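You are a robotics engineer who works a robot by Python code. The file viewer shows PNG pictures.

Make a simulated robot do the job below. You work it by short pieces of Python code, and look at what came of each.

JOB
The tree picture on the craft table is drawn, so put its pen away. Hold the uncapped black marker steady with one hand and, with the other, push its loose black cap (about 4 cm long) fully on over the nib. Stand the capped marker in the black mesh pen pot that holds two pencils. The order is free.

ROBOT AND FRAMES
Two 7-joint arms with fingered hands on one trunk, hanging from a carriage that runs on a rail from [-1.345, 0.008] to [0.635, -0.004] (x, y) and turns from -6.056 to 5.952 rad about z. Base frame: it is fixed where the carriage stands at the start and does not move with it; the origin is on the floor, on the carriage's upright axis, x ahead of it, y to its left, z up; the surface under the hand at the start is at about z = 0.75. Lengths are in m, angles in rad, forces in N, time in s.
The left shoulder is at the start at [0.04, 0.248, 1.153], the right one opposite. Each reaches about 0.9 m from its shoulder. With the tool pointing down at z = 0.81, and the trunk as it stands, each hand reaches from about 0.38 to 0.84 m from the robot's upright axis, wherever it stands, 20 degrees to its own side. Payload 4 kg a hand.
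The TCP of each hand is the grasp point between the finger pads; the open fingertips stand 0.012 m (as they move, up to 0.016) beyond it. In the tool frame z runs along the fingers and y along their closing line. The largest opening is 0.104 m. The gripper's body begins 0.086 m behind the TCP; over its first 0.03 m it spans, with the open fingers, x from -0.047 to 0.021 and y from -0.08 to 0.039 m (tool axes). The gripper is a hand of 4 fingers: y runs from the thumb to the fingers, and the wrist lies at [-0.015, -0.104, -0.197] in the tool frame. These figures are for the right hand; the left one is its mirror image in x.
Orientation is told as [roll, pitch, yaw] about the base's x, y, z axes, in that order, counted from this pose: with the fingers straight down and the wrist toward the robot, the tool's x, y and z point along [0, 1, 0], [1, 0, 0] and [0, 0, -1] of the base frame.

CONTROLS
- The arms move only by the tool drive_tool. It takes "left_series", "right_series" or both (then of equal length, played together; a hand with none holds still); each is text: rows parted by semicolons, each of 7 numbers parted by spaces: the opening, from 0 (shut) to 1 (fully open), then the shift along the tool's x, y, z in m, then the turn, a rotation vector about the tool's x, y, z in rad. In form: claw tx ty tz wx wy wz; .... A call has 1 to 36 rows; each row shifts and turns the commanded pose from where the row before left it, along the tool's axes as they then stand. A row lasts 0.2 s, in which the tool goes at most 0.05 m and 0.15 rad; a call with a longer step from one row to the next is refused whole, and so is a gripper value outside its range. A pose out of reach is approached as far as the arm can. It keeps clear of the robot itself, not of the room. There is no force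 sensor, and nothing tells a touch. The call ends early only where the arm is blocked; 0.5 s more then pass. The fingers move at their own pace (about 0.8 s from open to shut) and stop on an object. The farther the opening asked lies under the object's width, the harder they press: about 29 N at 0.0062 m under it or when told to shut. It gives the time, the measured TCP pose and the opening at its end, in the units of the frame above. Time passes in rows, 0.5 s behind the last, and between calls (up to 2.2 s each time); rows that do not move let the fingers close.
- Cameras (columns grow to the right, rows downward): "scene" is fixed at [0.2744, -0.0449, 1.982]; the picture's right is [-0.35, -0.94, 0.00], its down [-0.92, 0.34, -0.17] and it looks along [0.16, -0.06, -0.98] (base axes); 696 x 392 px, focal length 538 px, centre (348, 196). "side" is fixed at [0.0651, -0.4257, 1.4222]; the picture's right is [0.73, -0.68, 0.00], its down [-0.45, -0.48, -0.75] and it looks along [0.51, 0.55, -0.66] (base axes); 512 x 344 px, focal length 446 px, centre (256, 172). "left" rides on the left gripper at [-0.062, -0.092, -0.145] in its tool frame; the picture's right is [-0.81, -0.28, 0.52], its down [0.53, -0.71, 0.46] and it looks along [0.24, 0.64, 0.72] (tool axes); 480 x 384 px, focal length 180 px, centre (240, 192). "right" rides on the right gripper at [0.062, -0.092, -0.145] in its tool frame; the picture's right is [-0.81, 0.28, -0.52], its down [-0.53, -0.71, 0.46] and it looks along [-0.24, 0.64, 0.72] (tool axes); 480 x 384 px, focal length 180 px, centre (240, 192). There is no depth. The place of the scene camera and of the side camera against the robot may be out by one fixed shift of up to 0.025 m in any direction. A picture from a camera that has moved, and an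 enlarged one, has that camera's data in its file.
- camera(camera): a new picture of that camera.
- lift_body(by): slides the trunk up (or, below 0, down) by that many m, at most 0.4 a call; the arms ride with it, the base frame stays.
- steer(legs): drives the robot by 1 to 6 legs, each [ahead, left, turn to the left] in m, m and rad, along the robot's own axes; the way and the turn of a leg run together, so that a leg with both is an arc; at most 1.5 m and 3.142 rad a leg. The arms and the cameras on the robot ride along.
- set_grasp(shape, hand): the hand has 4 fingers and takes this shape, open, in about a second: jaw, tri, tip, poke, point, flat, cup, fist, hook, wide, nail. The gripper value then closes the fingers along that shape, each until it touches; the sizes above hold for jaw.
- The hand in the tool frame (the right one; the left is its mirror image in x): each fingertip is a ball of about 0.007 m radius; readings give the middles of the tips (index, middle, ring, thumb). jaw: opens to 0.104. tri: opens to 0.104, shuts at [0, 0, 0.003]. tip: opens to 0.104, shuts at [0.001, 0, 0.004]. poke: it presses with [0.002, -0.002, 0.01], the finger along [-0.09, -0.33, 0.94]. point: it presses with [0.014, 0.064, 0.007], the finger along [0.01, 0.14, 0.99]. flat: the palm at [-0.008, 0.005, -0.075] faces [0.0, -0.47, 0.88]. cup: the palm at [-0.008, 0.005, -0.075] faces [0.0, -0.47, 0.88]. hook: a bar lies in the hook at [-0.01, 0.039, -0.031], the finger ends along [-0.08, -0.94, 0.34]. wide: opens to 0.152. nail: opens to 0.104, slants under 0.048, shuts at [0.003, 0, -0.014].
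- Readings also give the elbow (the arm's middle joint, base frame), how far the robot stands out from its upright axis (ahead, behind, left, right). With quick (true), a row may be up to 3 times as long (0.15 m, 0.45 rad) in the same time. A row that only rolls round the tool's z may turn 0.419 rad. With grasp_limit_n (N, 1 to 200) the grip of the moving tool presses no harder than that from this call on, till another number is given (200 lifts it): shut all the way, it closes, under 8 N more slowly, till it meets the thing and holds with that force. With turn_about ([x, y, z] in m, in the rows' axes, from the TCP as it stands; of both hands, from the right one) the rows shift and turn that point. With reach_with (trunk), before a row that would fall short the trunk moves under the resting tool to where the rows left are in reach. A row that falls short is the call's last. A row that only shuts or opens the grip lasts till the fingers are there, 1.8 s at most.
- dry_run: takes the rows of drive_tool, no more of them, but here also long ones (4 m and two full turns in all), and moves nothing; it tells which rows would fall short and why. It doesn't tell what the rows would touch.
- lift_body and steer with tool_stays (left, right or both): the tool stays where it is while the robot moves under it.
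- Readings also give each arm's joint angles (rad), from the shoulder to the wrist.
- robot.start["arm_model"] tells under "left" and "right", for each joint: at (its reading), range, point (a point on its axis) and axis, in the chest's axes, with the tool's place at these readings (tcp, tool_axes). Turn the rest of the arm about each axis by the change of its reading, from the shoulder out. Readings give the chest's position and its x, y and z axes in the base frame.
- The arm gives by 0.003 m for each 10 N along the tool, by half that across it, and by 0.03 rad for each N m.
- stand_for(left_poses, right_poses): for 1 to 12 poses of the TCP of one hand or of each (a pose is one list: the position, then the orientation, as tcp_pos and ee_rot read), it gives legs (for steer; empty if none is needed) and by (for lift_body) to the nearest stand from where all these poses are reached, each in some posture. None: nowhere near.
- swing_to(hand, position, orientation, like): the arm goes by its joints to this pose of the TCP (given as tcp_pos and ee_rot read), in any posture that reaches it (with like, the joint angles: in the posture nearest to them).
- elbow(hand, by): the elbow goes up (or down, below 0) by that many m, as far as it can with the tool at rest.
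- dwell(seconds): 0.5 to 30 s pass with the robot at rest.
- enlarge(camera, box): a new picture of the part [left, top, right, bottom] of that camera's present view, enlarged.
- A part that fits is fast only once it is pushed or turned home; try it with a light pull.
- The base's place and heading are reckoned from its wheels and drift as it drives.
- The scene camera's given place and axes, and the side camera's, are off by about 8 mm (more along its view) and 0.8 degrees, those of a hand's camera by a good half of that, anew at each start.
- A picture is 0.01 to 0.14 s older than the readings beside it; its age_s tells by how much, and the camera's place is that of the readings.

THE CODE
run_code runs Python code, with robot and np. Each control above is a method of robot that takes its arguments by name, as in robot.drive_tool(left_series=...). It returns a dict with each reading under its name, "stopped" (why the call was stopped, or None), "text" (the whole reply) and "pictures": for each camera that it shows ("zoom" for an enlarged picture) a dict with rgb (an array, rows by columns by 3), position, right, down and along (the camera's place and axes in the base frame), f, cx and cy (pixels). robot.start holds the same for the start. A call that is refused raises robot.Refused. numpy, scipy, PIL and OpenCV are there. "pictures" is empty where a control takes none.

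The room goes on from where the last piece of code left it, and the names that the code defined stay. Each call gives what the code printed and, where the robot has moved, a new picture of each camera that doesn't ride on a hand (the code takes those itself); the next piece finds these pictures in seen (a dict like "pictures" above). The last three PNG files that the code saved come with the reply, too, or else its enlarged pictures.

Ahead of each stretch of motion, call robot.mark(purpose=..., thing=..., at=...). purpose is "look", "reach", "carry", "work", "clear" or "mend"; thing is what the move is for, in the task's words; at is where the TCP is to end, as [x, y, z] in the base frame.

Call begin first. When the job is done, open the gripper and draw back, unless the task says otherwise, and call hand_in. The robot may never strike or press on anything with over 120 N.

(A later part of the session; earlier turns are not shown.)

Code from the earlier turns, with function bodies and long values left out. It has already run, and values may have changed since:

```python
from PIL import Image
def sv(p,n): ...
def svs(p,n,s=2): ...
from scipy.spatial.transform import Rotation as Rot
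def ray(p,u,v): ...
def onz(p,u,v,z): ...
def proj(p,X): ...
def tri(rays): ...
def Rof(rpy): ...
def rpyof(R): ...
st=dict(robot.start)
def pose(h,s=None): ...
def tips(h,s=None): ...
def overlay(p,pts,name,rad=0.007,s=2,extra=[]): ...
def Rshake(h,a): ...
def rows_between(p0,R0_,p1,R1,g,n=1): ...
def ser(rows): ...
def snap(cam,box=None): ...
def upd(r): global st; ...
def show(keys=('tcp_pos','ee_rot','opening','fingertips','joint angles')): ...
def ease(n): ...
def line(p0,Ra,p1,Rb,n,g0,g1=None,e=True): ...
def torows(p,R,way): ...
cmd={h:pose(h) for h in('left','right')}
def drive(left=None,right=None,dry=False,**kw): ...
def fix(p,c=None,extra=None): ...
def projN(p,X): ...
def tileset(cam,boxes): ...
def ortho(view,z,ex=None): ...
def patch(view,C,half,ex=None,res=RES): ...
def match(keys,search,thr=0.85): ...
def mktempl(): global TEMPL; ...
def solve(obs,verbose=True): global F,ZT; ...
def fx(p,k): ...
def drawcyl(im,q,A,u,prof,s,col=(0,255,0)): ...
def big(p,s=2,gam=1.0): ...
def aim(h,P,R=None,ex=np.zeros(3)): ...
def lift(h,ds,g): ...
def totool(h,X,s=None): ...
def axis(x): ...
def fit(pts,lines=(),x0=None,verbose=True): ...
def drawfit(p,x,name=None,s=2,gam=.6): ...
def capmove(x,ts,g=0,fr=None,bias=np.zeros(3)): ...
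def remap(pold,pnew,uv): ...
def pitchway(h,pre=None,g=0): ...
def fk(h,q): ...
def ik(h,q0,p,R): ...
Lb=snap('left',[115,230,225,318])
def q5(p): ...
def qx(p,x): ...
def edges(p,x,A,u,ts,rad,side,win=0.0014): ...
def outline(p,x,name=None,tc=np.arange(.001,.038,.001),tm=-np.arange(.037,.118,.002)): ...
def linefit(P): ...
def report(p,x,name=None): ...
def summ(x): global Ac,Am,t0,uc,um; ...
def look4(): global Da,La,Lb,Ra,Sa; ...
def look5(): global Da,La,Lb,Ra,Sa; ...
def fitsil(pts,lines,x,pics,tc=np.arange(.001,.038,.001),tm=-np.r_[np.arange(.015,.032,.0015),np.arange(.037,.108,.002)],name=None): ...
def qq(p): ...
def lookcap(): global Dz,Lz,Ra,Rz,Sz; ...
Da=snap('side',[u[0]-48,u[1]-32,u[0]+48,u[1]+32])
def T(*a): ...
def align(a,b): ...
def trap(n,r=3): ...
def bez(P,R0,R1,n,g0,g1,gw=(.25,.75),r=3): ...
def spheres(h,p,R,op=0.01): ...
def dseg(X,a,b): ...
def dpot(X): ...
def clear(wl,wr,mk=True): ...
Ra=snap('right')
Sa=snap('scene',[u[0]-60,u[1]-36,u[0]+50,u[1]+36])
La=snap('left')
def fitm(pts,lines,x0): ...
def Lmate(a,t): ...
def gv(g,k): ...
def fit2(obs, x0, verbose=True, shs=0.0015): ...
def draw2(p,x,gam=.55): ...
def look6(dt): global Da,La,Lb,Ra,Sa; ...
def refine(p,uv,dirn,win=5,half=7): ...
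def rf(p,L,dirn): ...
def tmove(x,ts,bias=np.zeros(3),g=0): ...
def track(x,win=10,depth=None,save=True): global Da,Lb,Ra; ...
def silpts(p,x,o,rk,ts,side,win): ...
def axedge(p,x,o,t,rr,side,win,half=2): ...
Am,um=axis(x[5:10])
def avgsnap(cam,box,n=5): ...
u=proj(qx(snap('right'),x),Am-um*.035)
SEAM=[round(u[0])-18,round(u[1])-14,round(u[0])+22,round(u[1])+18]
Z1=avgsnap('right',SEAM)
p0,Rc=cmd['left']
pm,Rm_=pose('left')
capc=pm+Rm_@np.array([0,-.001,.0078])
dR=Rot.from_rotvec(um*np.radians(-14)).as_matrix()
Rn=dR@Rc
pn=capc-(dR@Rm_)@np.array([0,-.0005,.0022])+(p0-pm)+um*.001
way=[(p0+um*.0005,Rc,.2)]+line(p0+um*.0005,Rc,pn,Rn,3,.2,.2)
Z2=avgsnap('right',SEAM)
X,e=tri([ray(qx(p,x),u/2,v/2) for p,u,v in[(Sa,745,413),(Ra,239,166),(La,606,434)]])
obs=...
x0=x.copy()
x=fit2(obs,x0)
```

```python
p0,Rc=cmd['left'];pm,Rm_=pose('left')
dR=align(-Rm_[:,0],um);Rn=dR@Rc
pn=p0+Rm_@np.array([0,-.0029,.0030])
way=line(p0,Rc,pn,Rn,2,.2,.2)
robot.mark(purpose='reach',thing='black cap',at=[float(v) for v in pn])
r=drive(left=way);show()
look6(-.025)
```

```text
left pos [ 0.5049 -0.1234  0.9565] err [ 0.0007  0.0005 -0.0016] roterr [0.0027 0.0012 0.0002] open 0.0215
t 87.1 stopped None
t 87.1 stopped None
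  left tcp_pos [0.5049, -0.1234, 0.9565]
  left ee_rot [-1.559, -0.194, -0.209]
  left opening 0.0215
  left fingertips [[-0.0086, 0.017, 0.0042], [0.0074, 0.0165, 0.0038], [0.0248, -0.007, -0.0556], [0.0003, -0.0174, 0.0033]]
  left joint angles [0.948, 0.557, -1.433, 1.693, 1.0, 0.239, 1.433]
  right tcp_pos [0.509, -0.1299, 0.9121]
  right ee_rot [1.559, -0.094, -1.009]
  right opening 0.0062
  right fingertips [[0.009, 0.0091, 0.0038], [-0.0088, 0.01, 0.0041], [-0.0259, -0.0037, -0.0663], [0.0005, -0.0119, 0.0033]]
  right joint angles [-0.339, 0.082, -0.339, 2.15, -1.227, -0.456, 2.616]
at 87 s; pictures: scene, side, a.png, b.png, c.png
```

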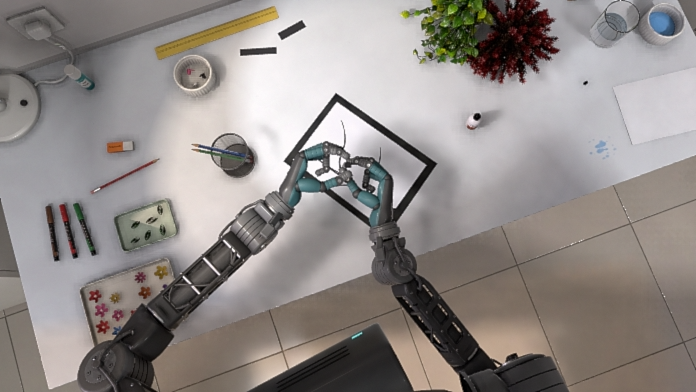

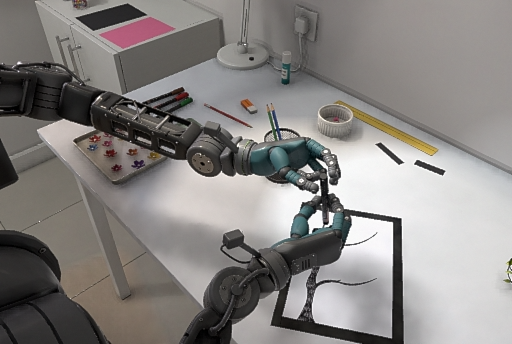

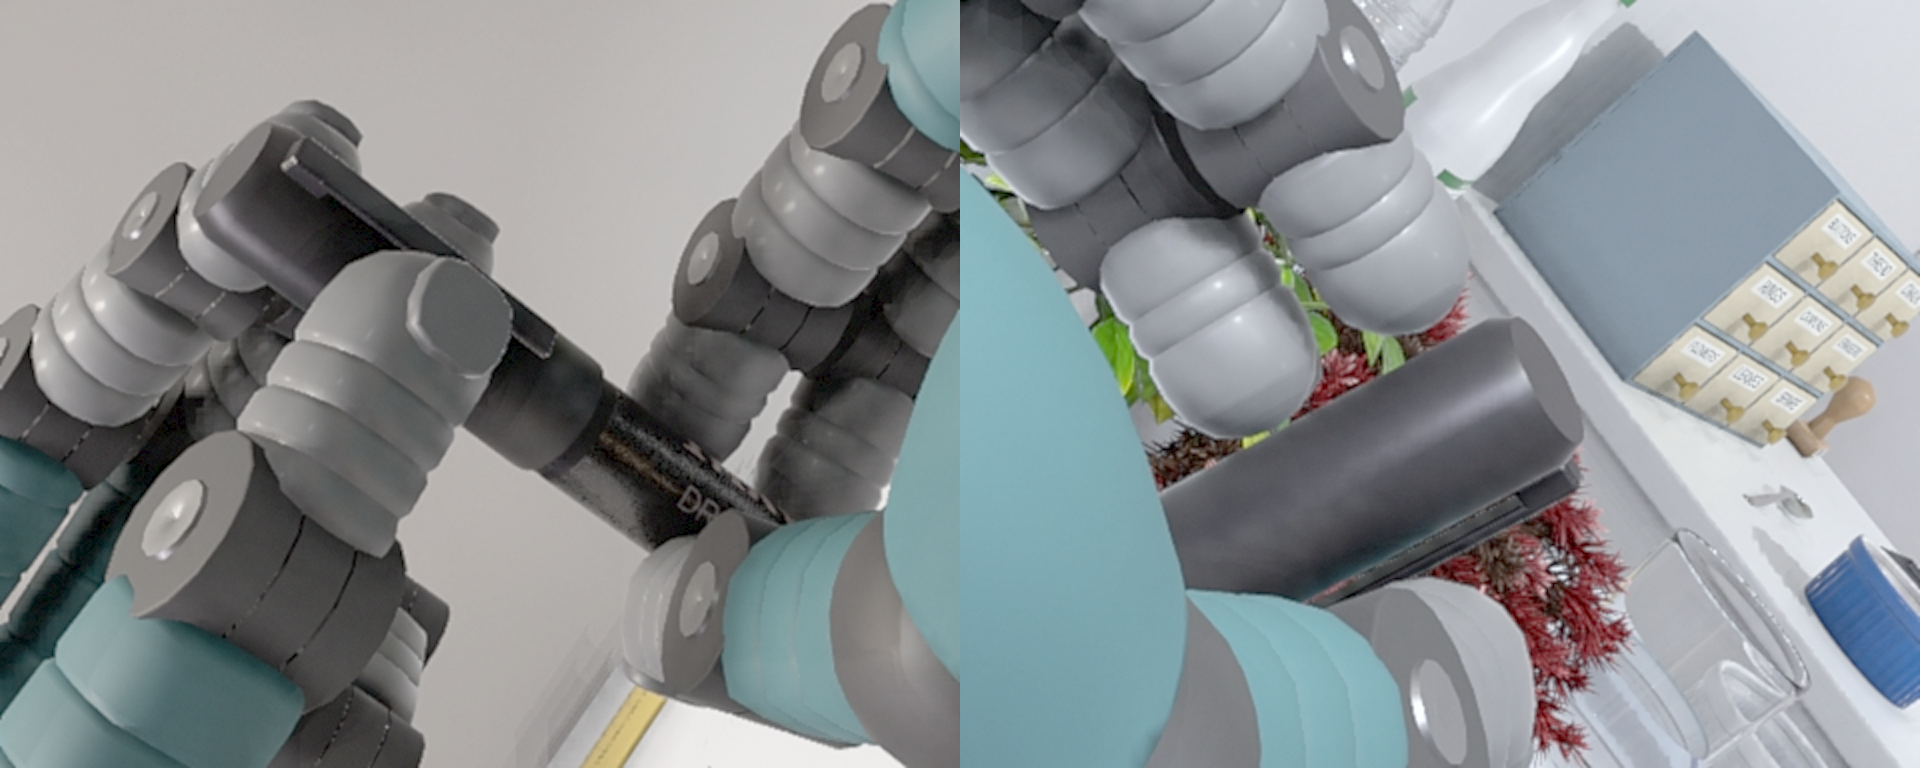

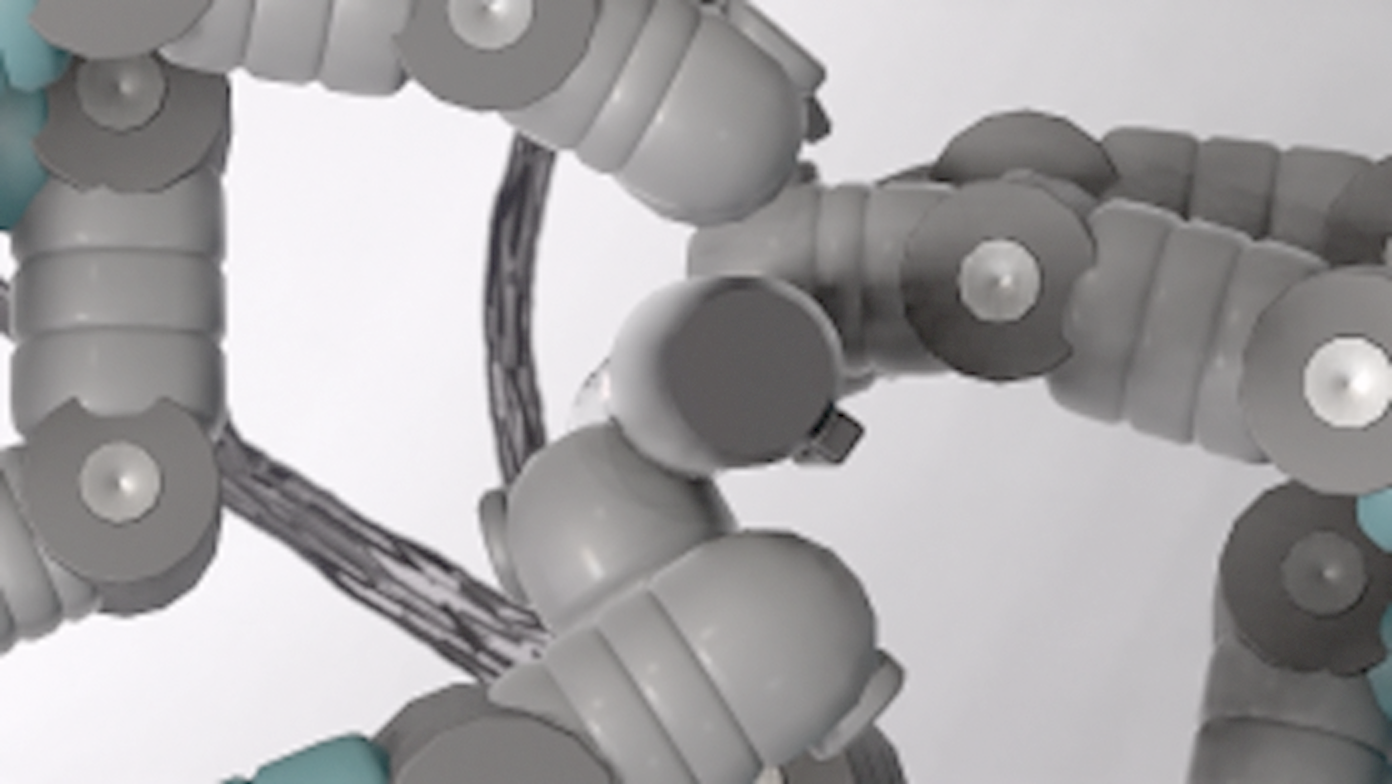

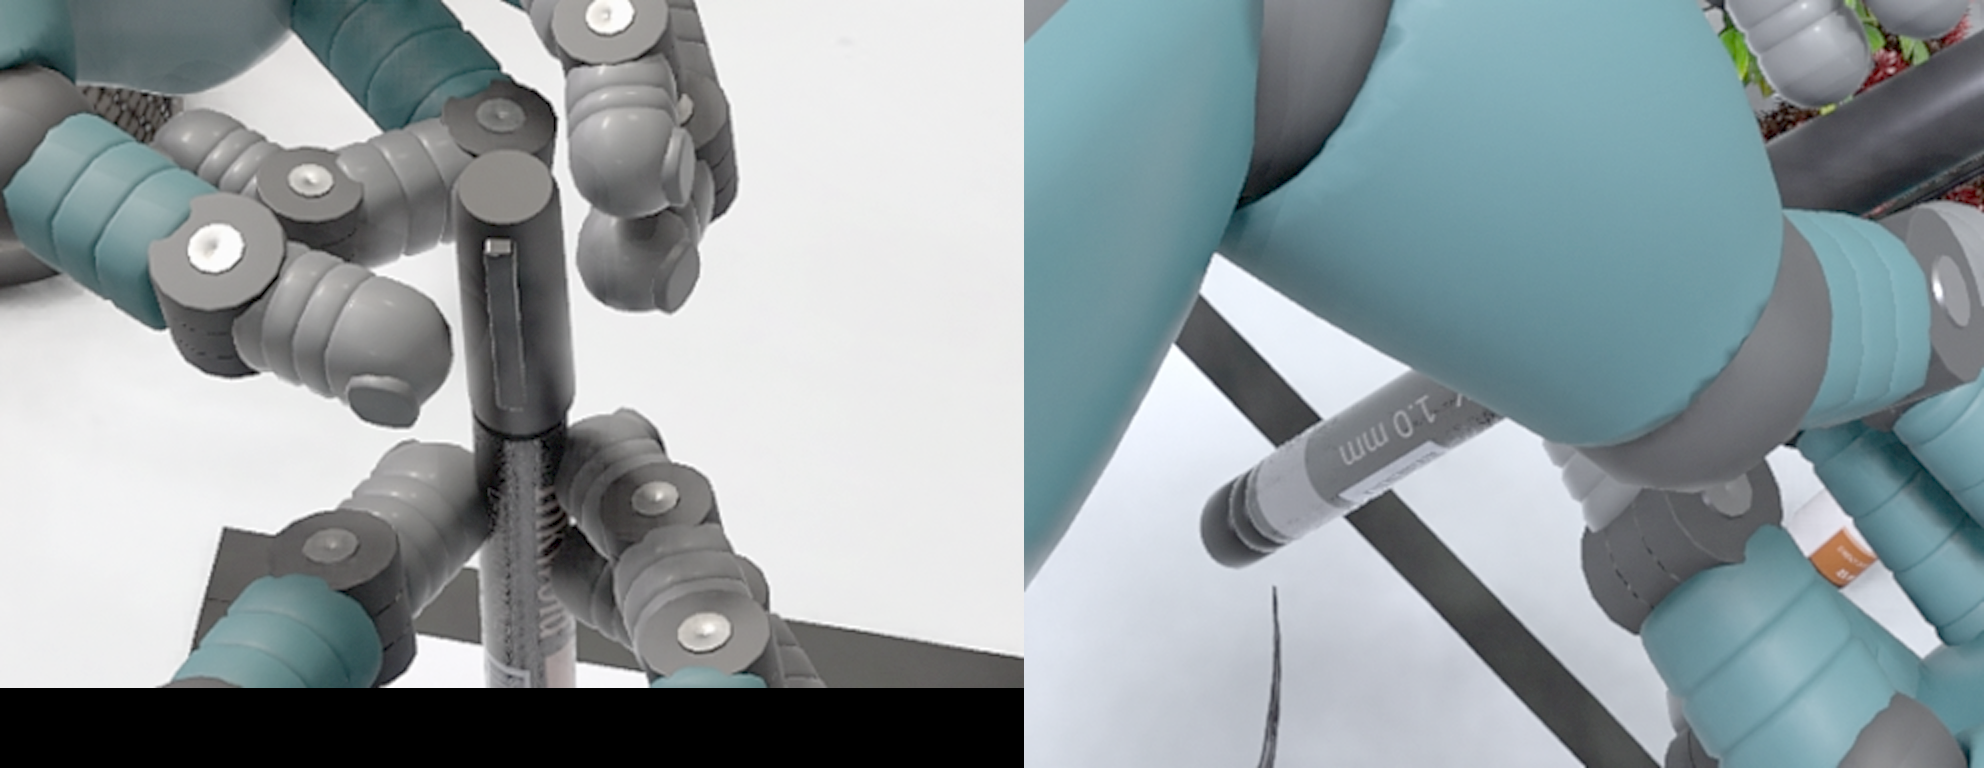

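```python
p0,Rc=cmd['left'];P_seat=p0.copy();st0=dict(st)
way=[(p0,Rc,0)]+[(p0-um*d,Rc,0) for d in(.003,.006,.009)]
robot.mark(purpose='work',thing='black cap onto the marker',at=[float(v) for v in way[-1][0]])
r=drive(left=way,right=[(*cmd['right'],0)]*4,grasp_limit_n=22);show()
def load():
    print('left lag',(pose('left')[0]-cmd['left'][0]-(pose('left',st0)[0]-P_seat))@um*1e3,'right give',(pose('right',st0)[0]-pose('right')[0])@um*1e3,'hands closer',((pose('left',st0)[0]-pose('right',st0)[0])-(pose('left')[0]-pose('right')[0]))@um*1e3)
load();look6(-.028);Z3=avgsnap('right',SEAM,3)
Image.fromarray(np.hstack([np.pad(big(Da,2,.55),((0,80),(0,0),(0,0))),big(Z3,2,.45)])).save('c.png')
```

```text
left pos [ 0.5076 -0.1235  0.9496] err [0.0017 0.0006 0.0003] roterr [-0.0037 -0.0005 -0.003 ] open 0.0068
right pos [ 0.5109 -0.13    0.9081] err [ 0.0009  0.     -0.0019] roterr [ 0.0001 -0.0005 -0.0003] open 0.0047
t 88.8 stopped None
t 88.8 stopped None
  left tcp_pos [0.5076, -0.1235, 0.9496]
  left ee_rot [-1.565, -0.197, -0.211]
  left opening 0.0068
  left fingertips [[-0.01, 0.0108, 0.0037], [0.0064, 0.0095, 0.004], [0.0252, -0.0074, -0.0624], [-0.0018, -0.0103, 0.0017]]
  left joint angles [0.951, 0.546, -1.452, 1.67, 0.988, 0.267, 1.443]
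  right tcp_pos [0.5109, -0.13, 0.9081]
  right ee_rot [1.559, -0.099, -1.012]
  right opening 0.0047
  right fingertips [[0.009, 0.0091, 0.0038], [-0.0116, 0.0083, 0.0043], [-0.0259, -0.0037, -0.0663], [-0.0003, -0.0121, 0.0039]]
  right joint angles [-0.34, 0.077, -0.337, 2.142, -1.251, -0.447, 2.634]
left lag 1.7136656118644857 right give 4.288590735532173 hands closer 2.997743652603357
at 89 s; pictures: scene, side, a.png, b.png, c.png
```

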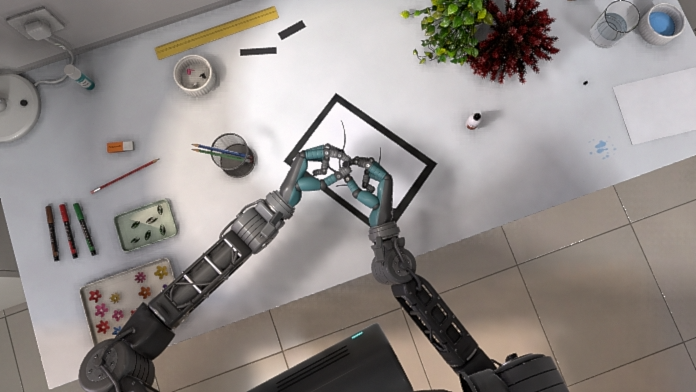

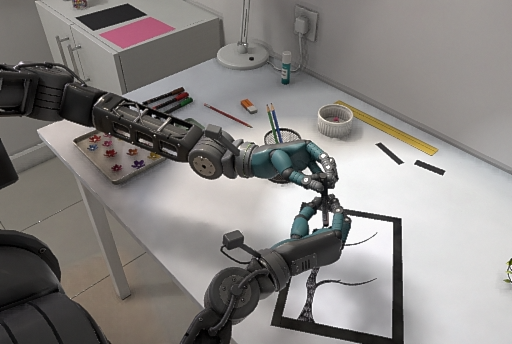

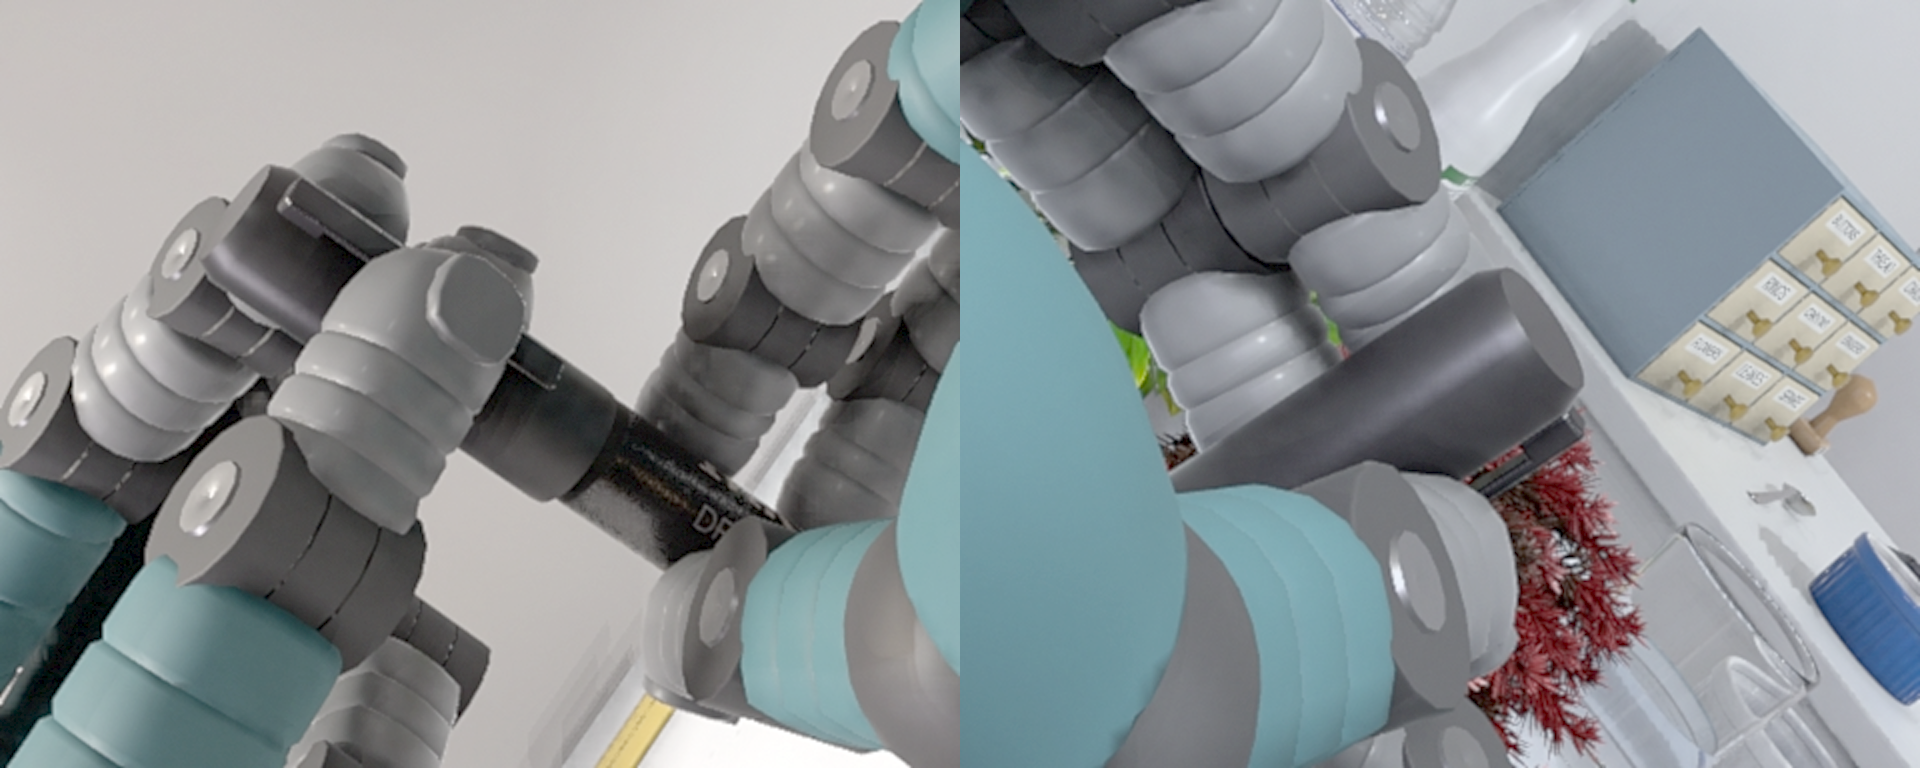

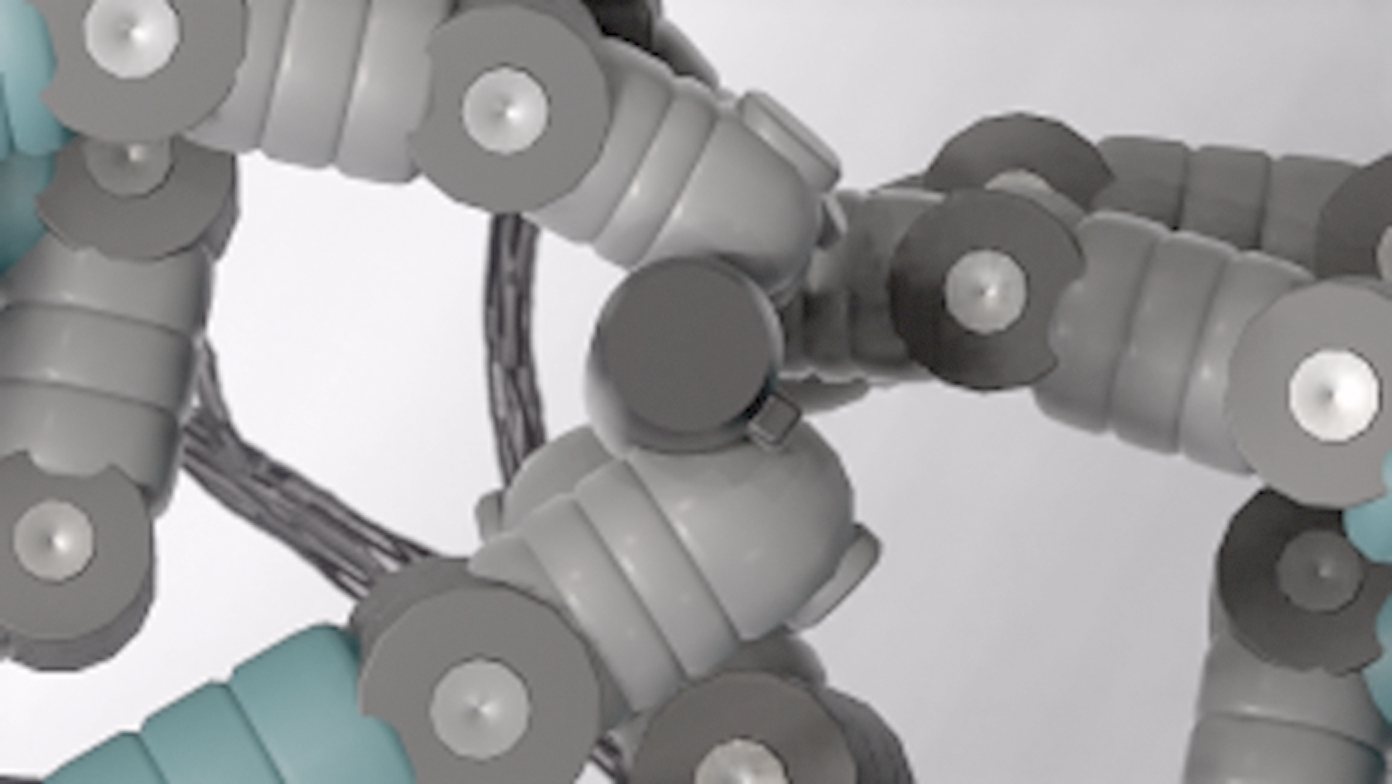

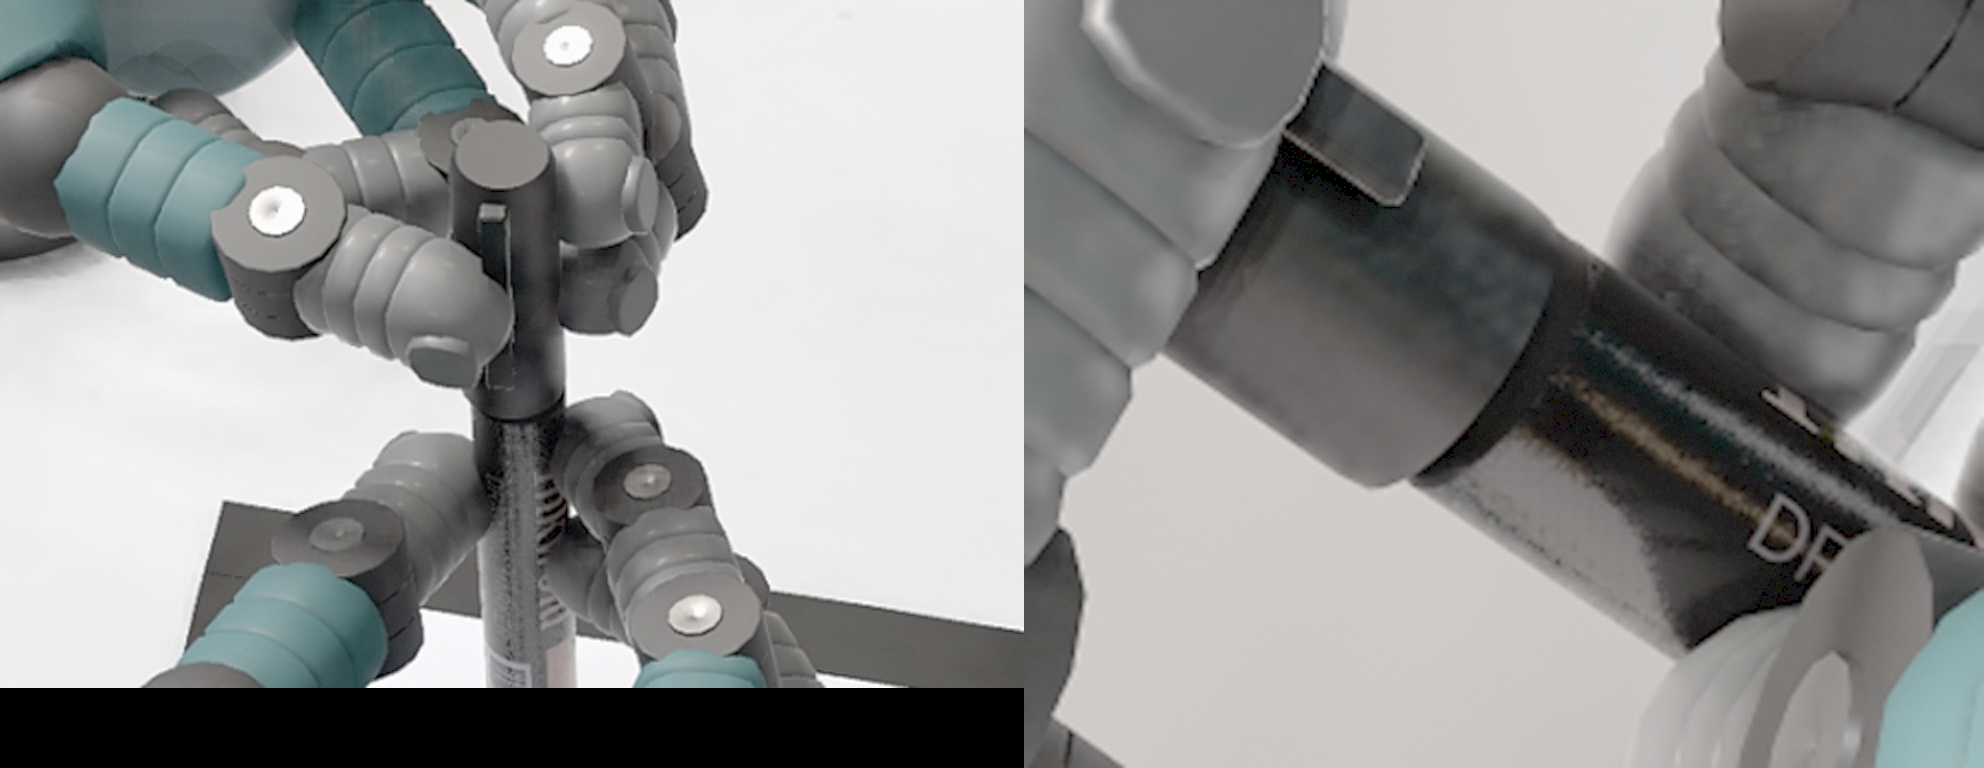

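```python
Rc=cmd['left'][1];lat=np.array([-.0003,-.001,0])
way=[(P_seat-um*d+lat*f,Rc,0) for d,f in((.012,.5),(.0155,1),(.0155,1),(.0155,1),(.011,1),(.006,1),(.002,1))]
robot.mark(purpose='work',thing='black cap onto the marker',at=[float(v) for v in way[1][0]])
r=drive(left=way);show()
load();look6(-.028);Z4=avgsnap('right',SEAM,3)
Image.fromarray(np.hstack([np.pad(big(Da,2,.55),((0,80),(0,0),(0,0))),big(Z4,2,.45)])).save('c.png')
```

```text
left pos [ 0.5057 -0.125   0.9545] err [ 0.0014 -0.0001 -0.0017] roterr [ 0.0013 -0.0006 -0.002 ] open 0.0068
t 90.6 stopped None
t 90.6 stopped None
  left tcp_pos [0.5057, -0.125, 0.9545]
  left ee_rot [-1.56, -0.196, -0.211]
  left opening 0.0068
  left fingertips [[-0.0098, 0.0101, 0.0033], [0.0064, 0.0095, 0.004], [0.0253, -0.0058, -0.0645], [-0.0014, -0.0096, 0.0024]]
  left joint angles [0.946, 0.552, -1.435, 1.686, 0.995, 0.244, 1.435]
  right tcp_pos [0.5106, -0.1287, 0.9126]
  right ee_rot [1.564, -0.101, -1.01]
  right opening 0.0047
  right fingertips [[0.009, 0.0091, 0.0038], [-0.0095, 0.0092, 0.0037], [-0.0259, -0.0037, -0.0663], [-0.0001, -0.0117, 0.0028]]
  right joint angles [-0.34, 0.077, -0.337, 2.149, -1.248, -0.449, 2.63]
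left lag -0.18886477653955236 right give -0.22303387809917083 hands closer 2.3844840158461693
at 91 s; pictures: scene, side, a.png, b.png, c.png
```

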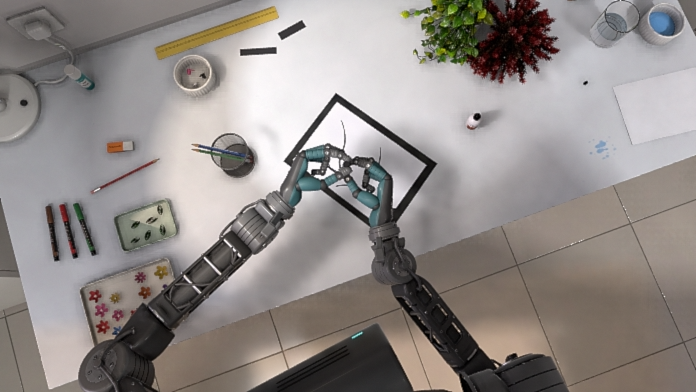

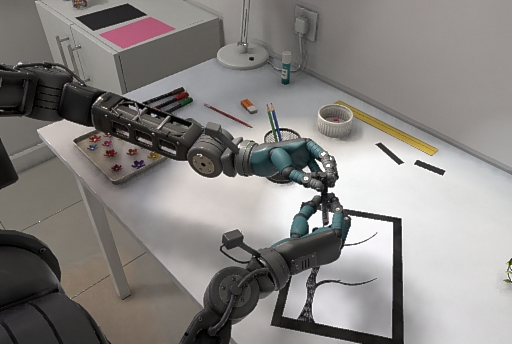

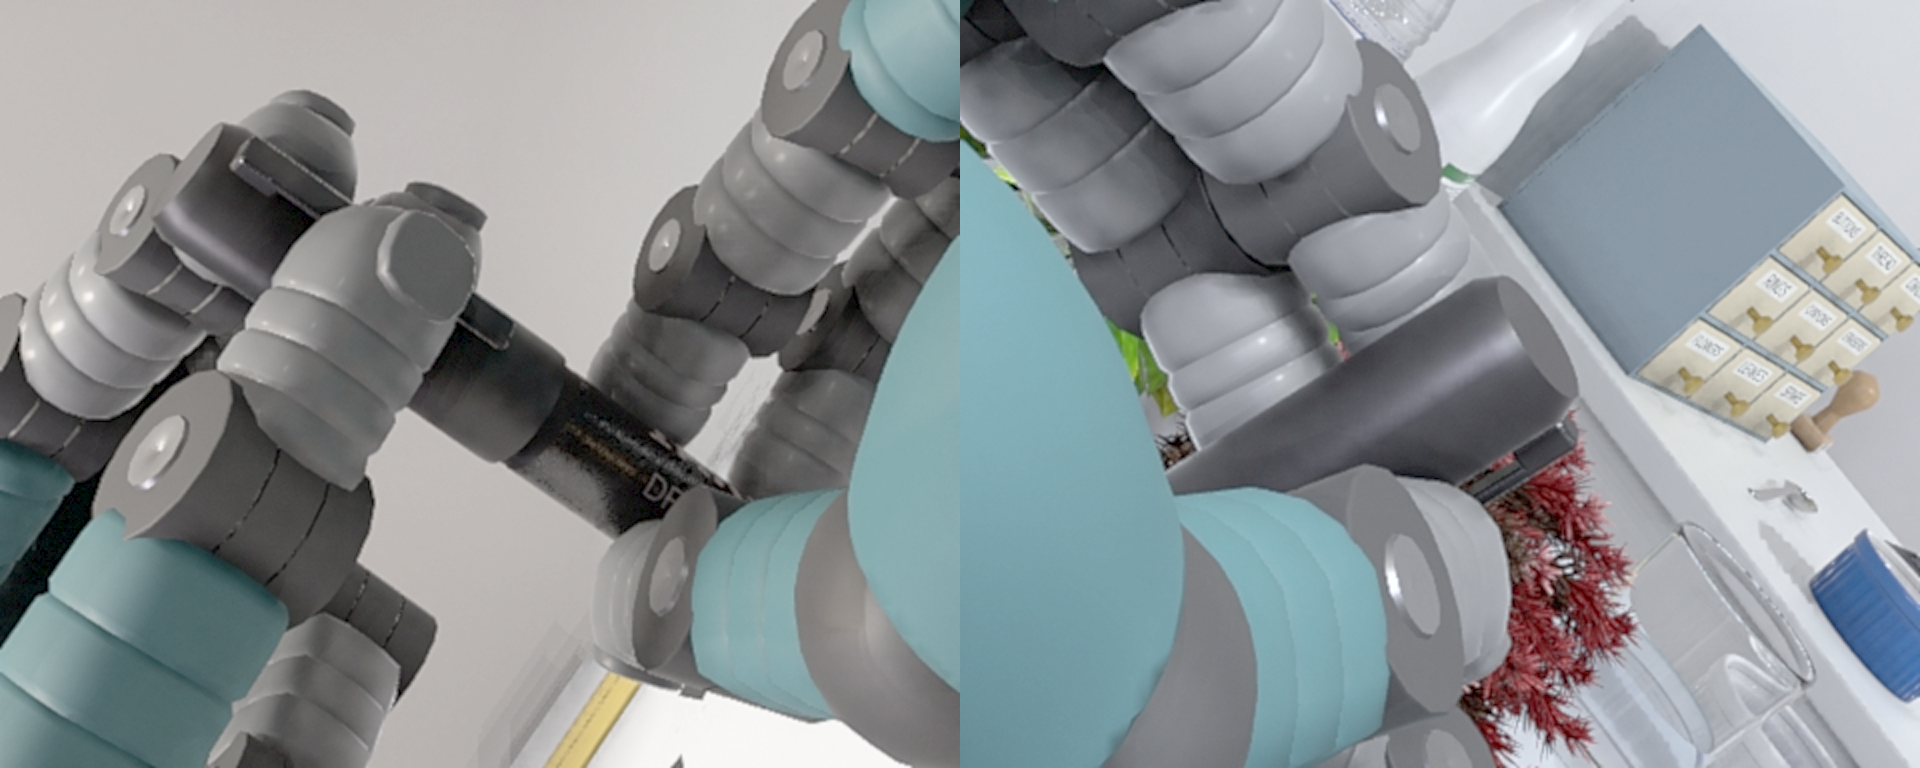

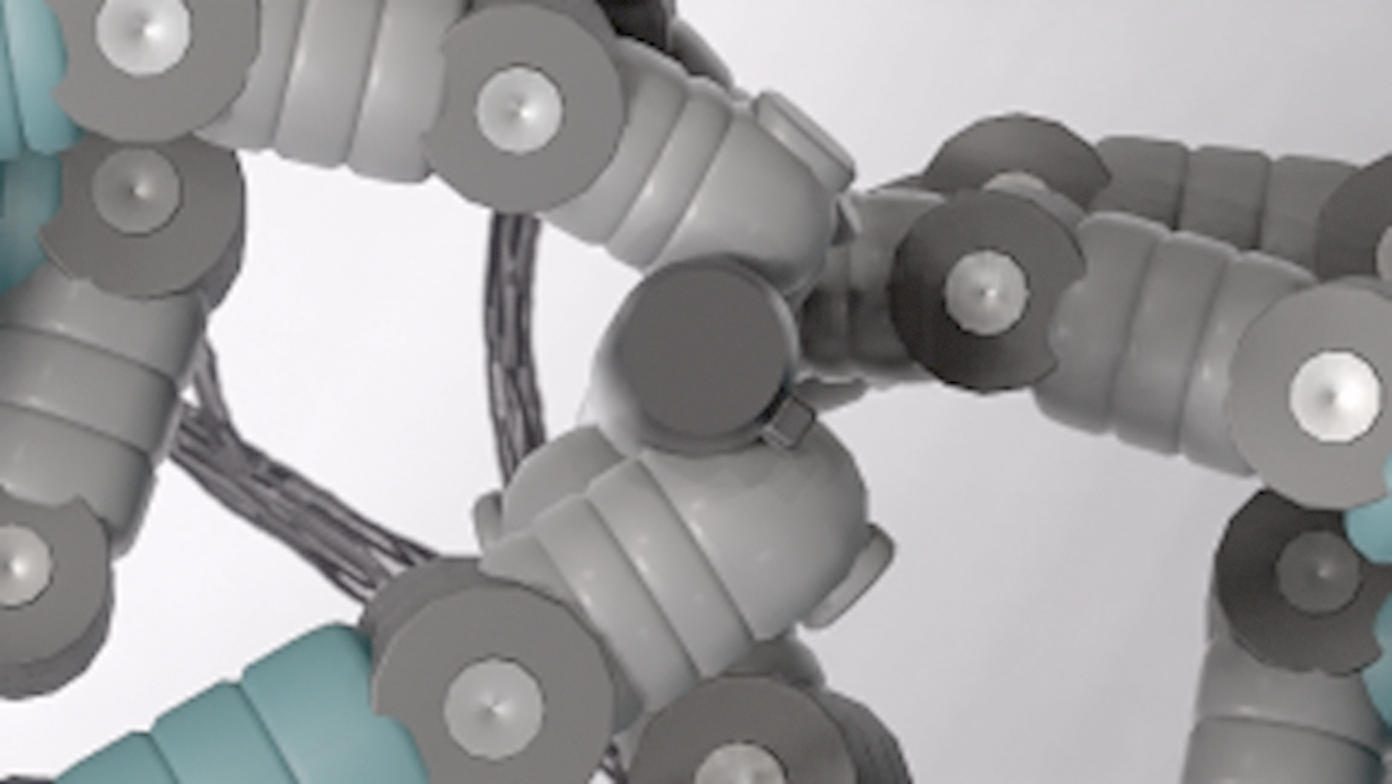

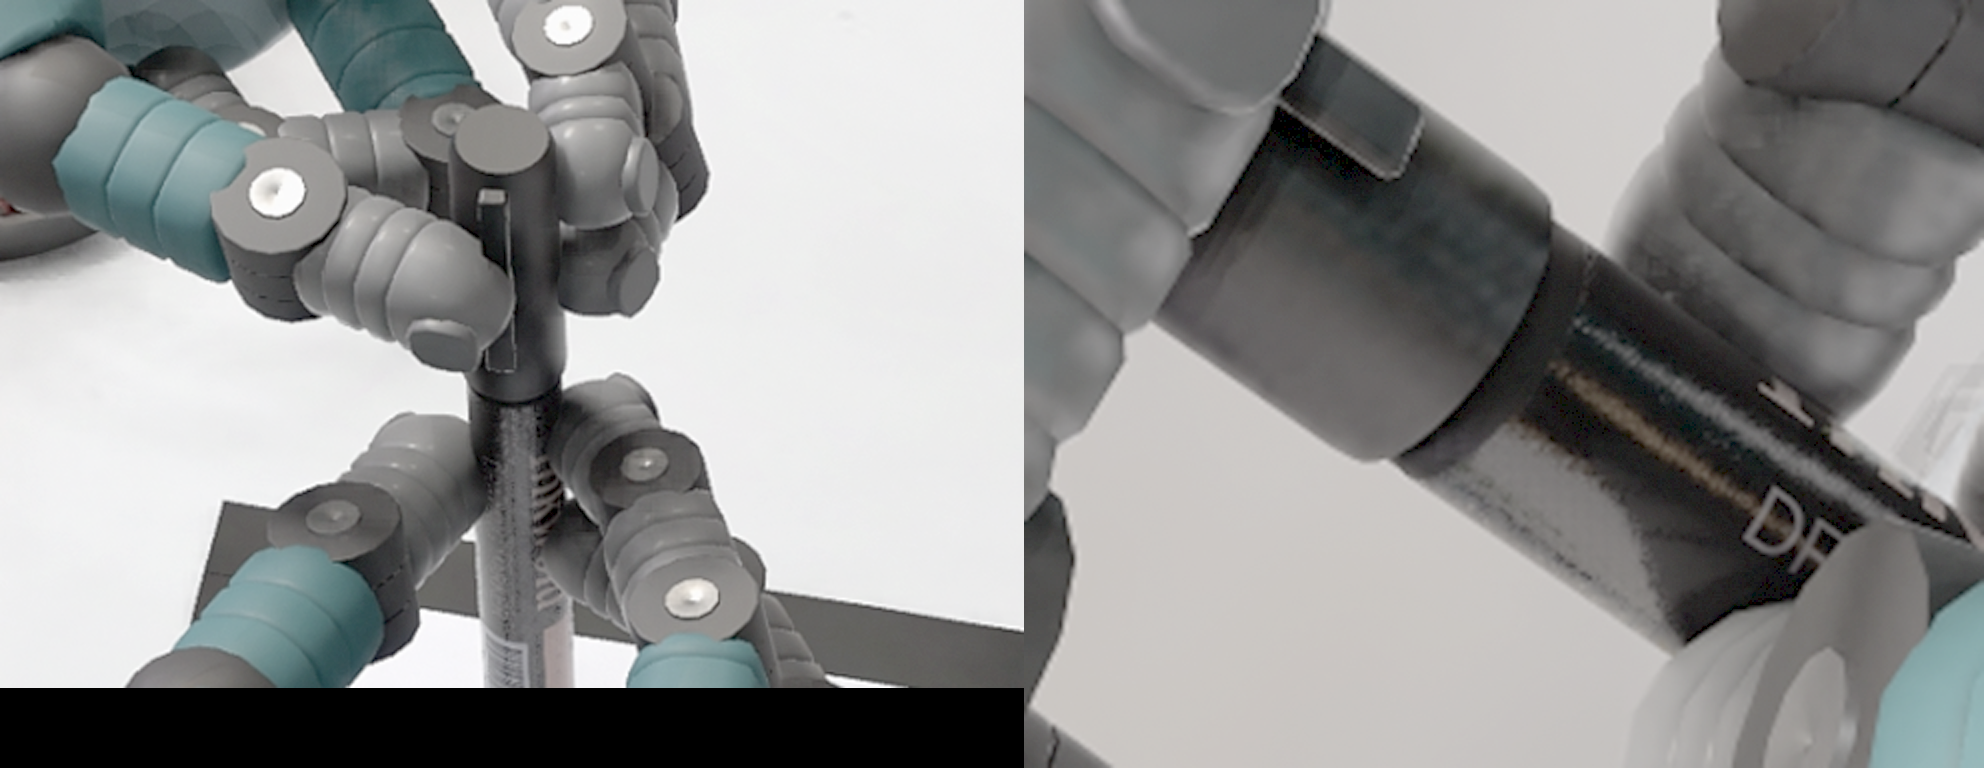

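```python
p0,Rc=cmd['left']
robot.mark(purpose='work',thing='black cap onto the marker',at=[float(v) for v in p0])
r=drive(left=[(p0,Rc,.19)],right=[(*cmd['right'],0)],grasp_limit_n=15);show()
look6(-.028);Z5=avgsnap('right',SEAM,3)
Image.fromarray(np.hstack([np.pad(big(Da,2,.55),((0,80),(0,0),(0,0))),big(Z5,2,.45)])).save('c.png')
```

```text
left pos [ 0.5057 -0.125   0.9544] err [ 0.0014 -0.0001 -0.0018] roterr [ 0.0017  0.0014 -0.    ] open 0.0214
right pos [ 0.5099 -0.1294  0.9114] err [-0.0001  0.0006  0.0014] roterr [ 0.0016 -0.003   0.002 ] open 0.0056
t 91.8 stopped None
t 91.8 stopped None
  left tcp_pos [0.5057, -0.125, 0.9544]
  left ee_rot [-1.56, -0.194, -0.209]
  left opening 0.0214
  left fingertips [[-0.0094, 0.0172, 0.0043], [0.008, 0.0174, 0.004], [0.0246, -0.0073, -0.056], [0.0002, -0.0182, 0.0034]]
  left joint angles [0.946, 0.552, -1.435, 1.686, 0.995, 0.243, 1.435]
  right tcp_pos [0.5099, -0.1294, 0.9114]
  right ee_rot [1.562, -0.099, -1.01]
  right opening 0.0056
  right fingertips [[0.009, 0.0091, 0.0038], [-0.0095, 0.0092, 0.0037], [-0.0259, -0.0037, -0.0663], [-0.0001, -0.0117, 0.0028]]
  right joint angles [-0.342, 0.077, -0.337, 2.147, -1.248, -0.449, 2.63]
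at 92 s; pictures: scene, side, a.png, b.png, c.png
```

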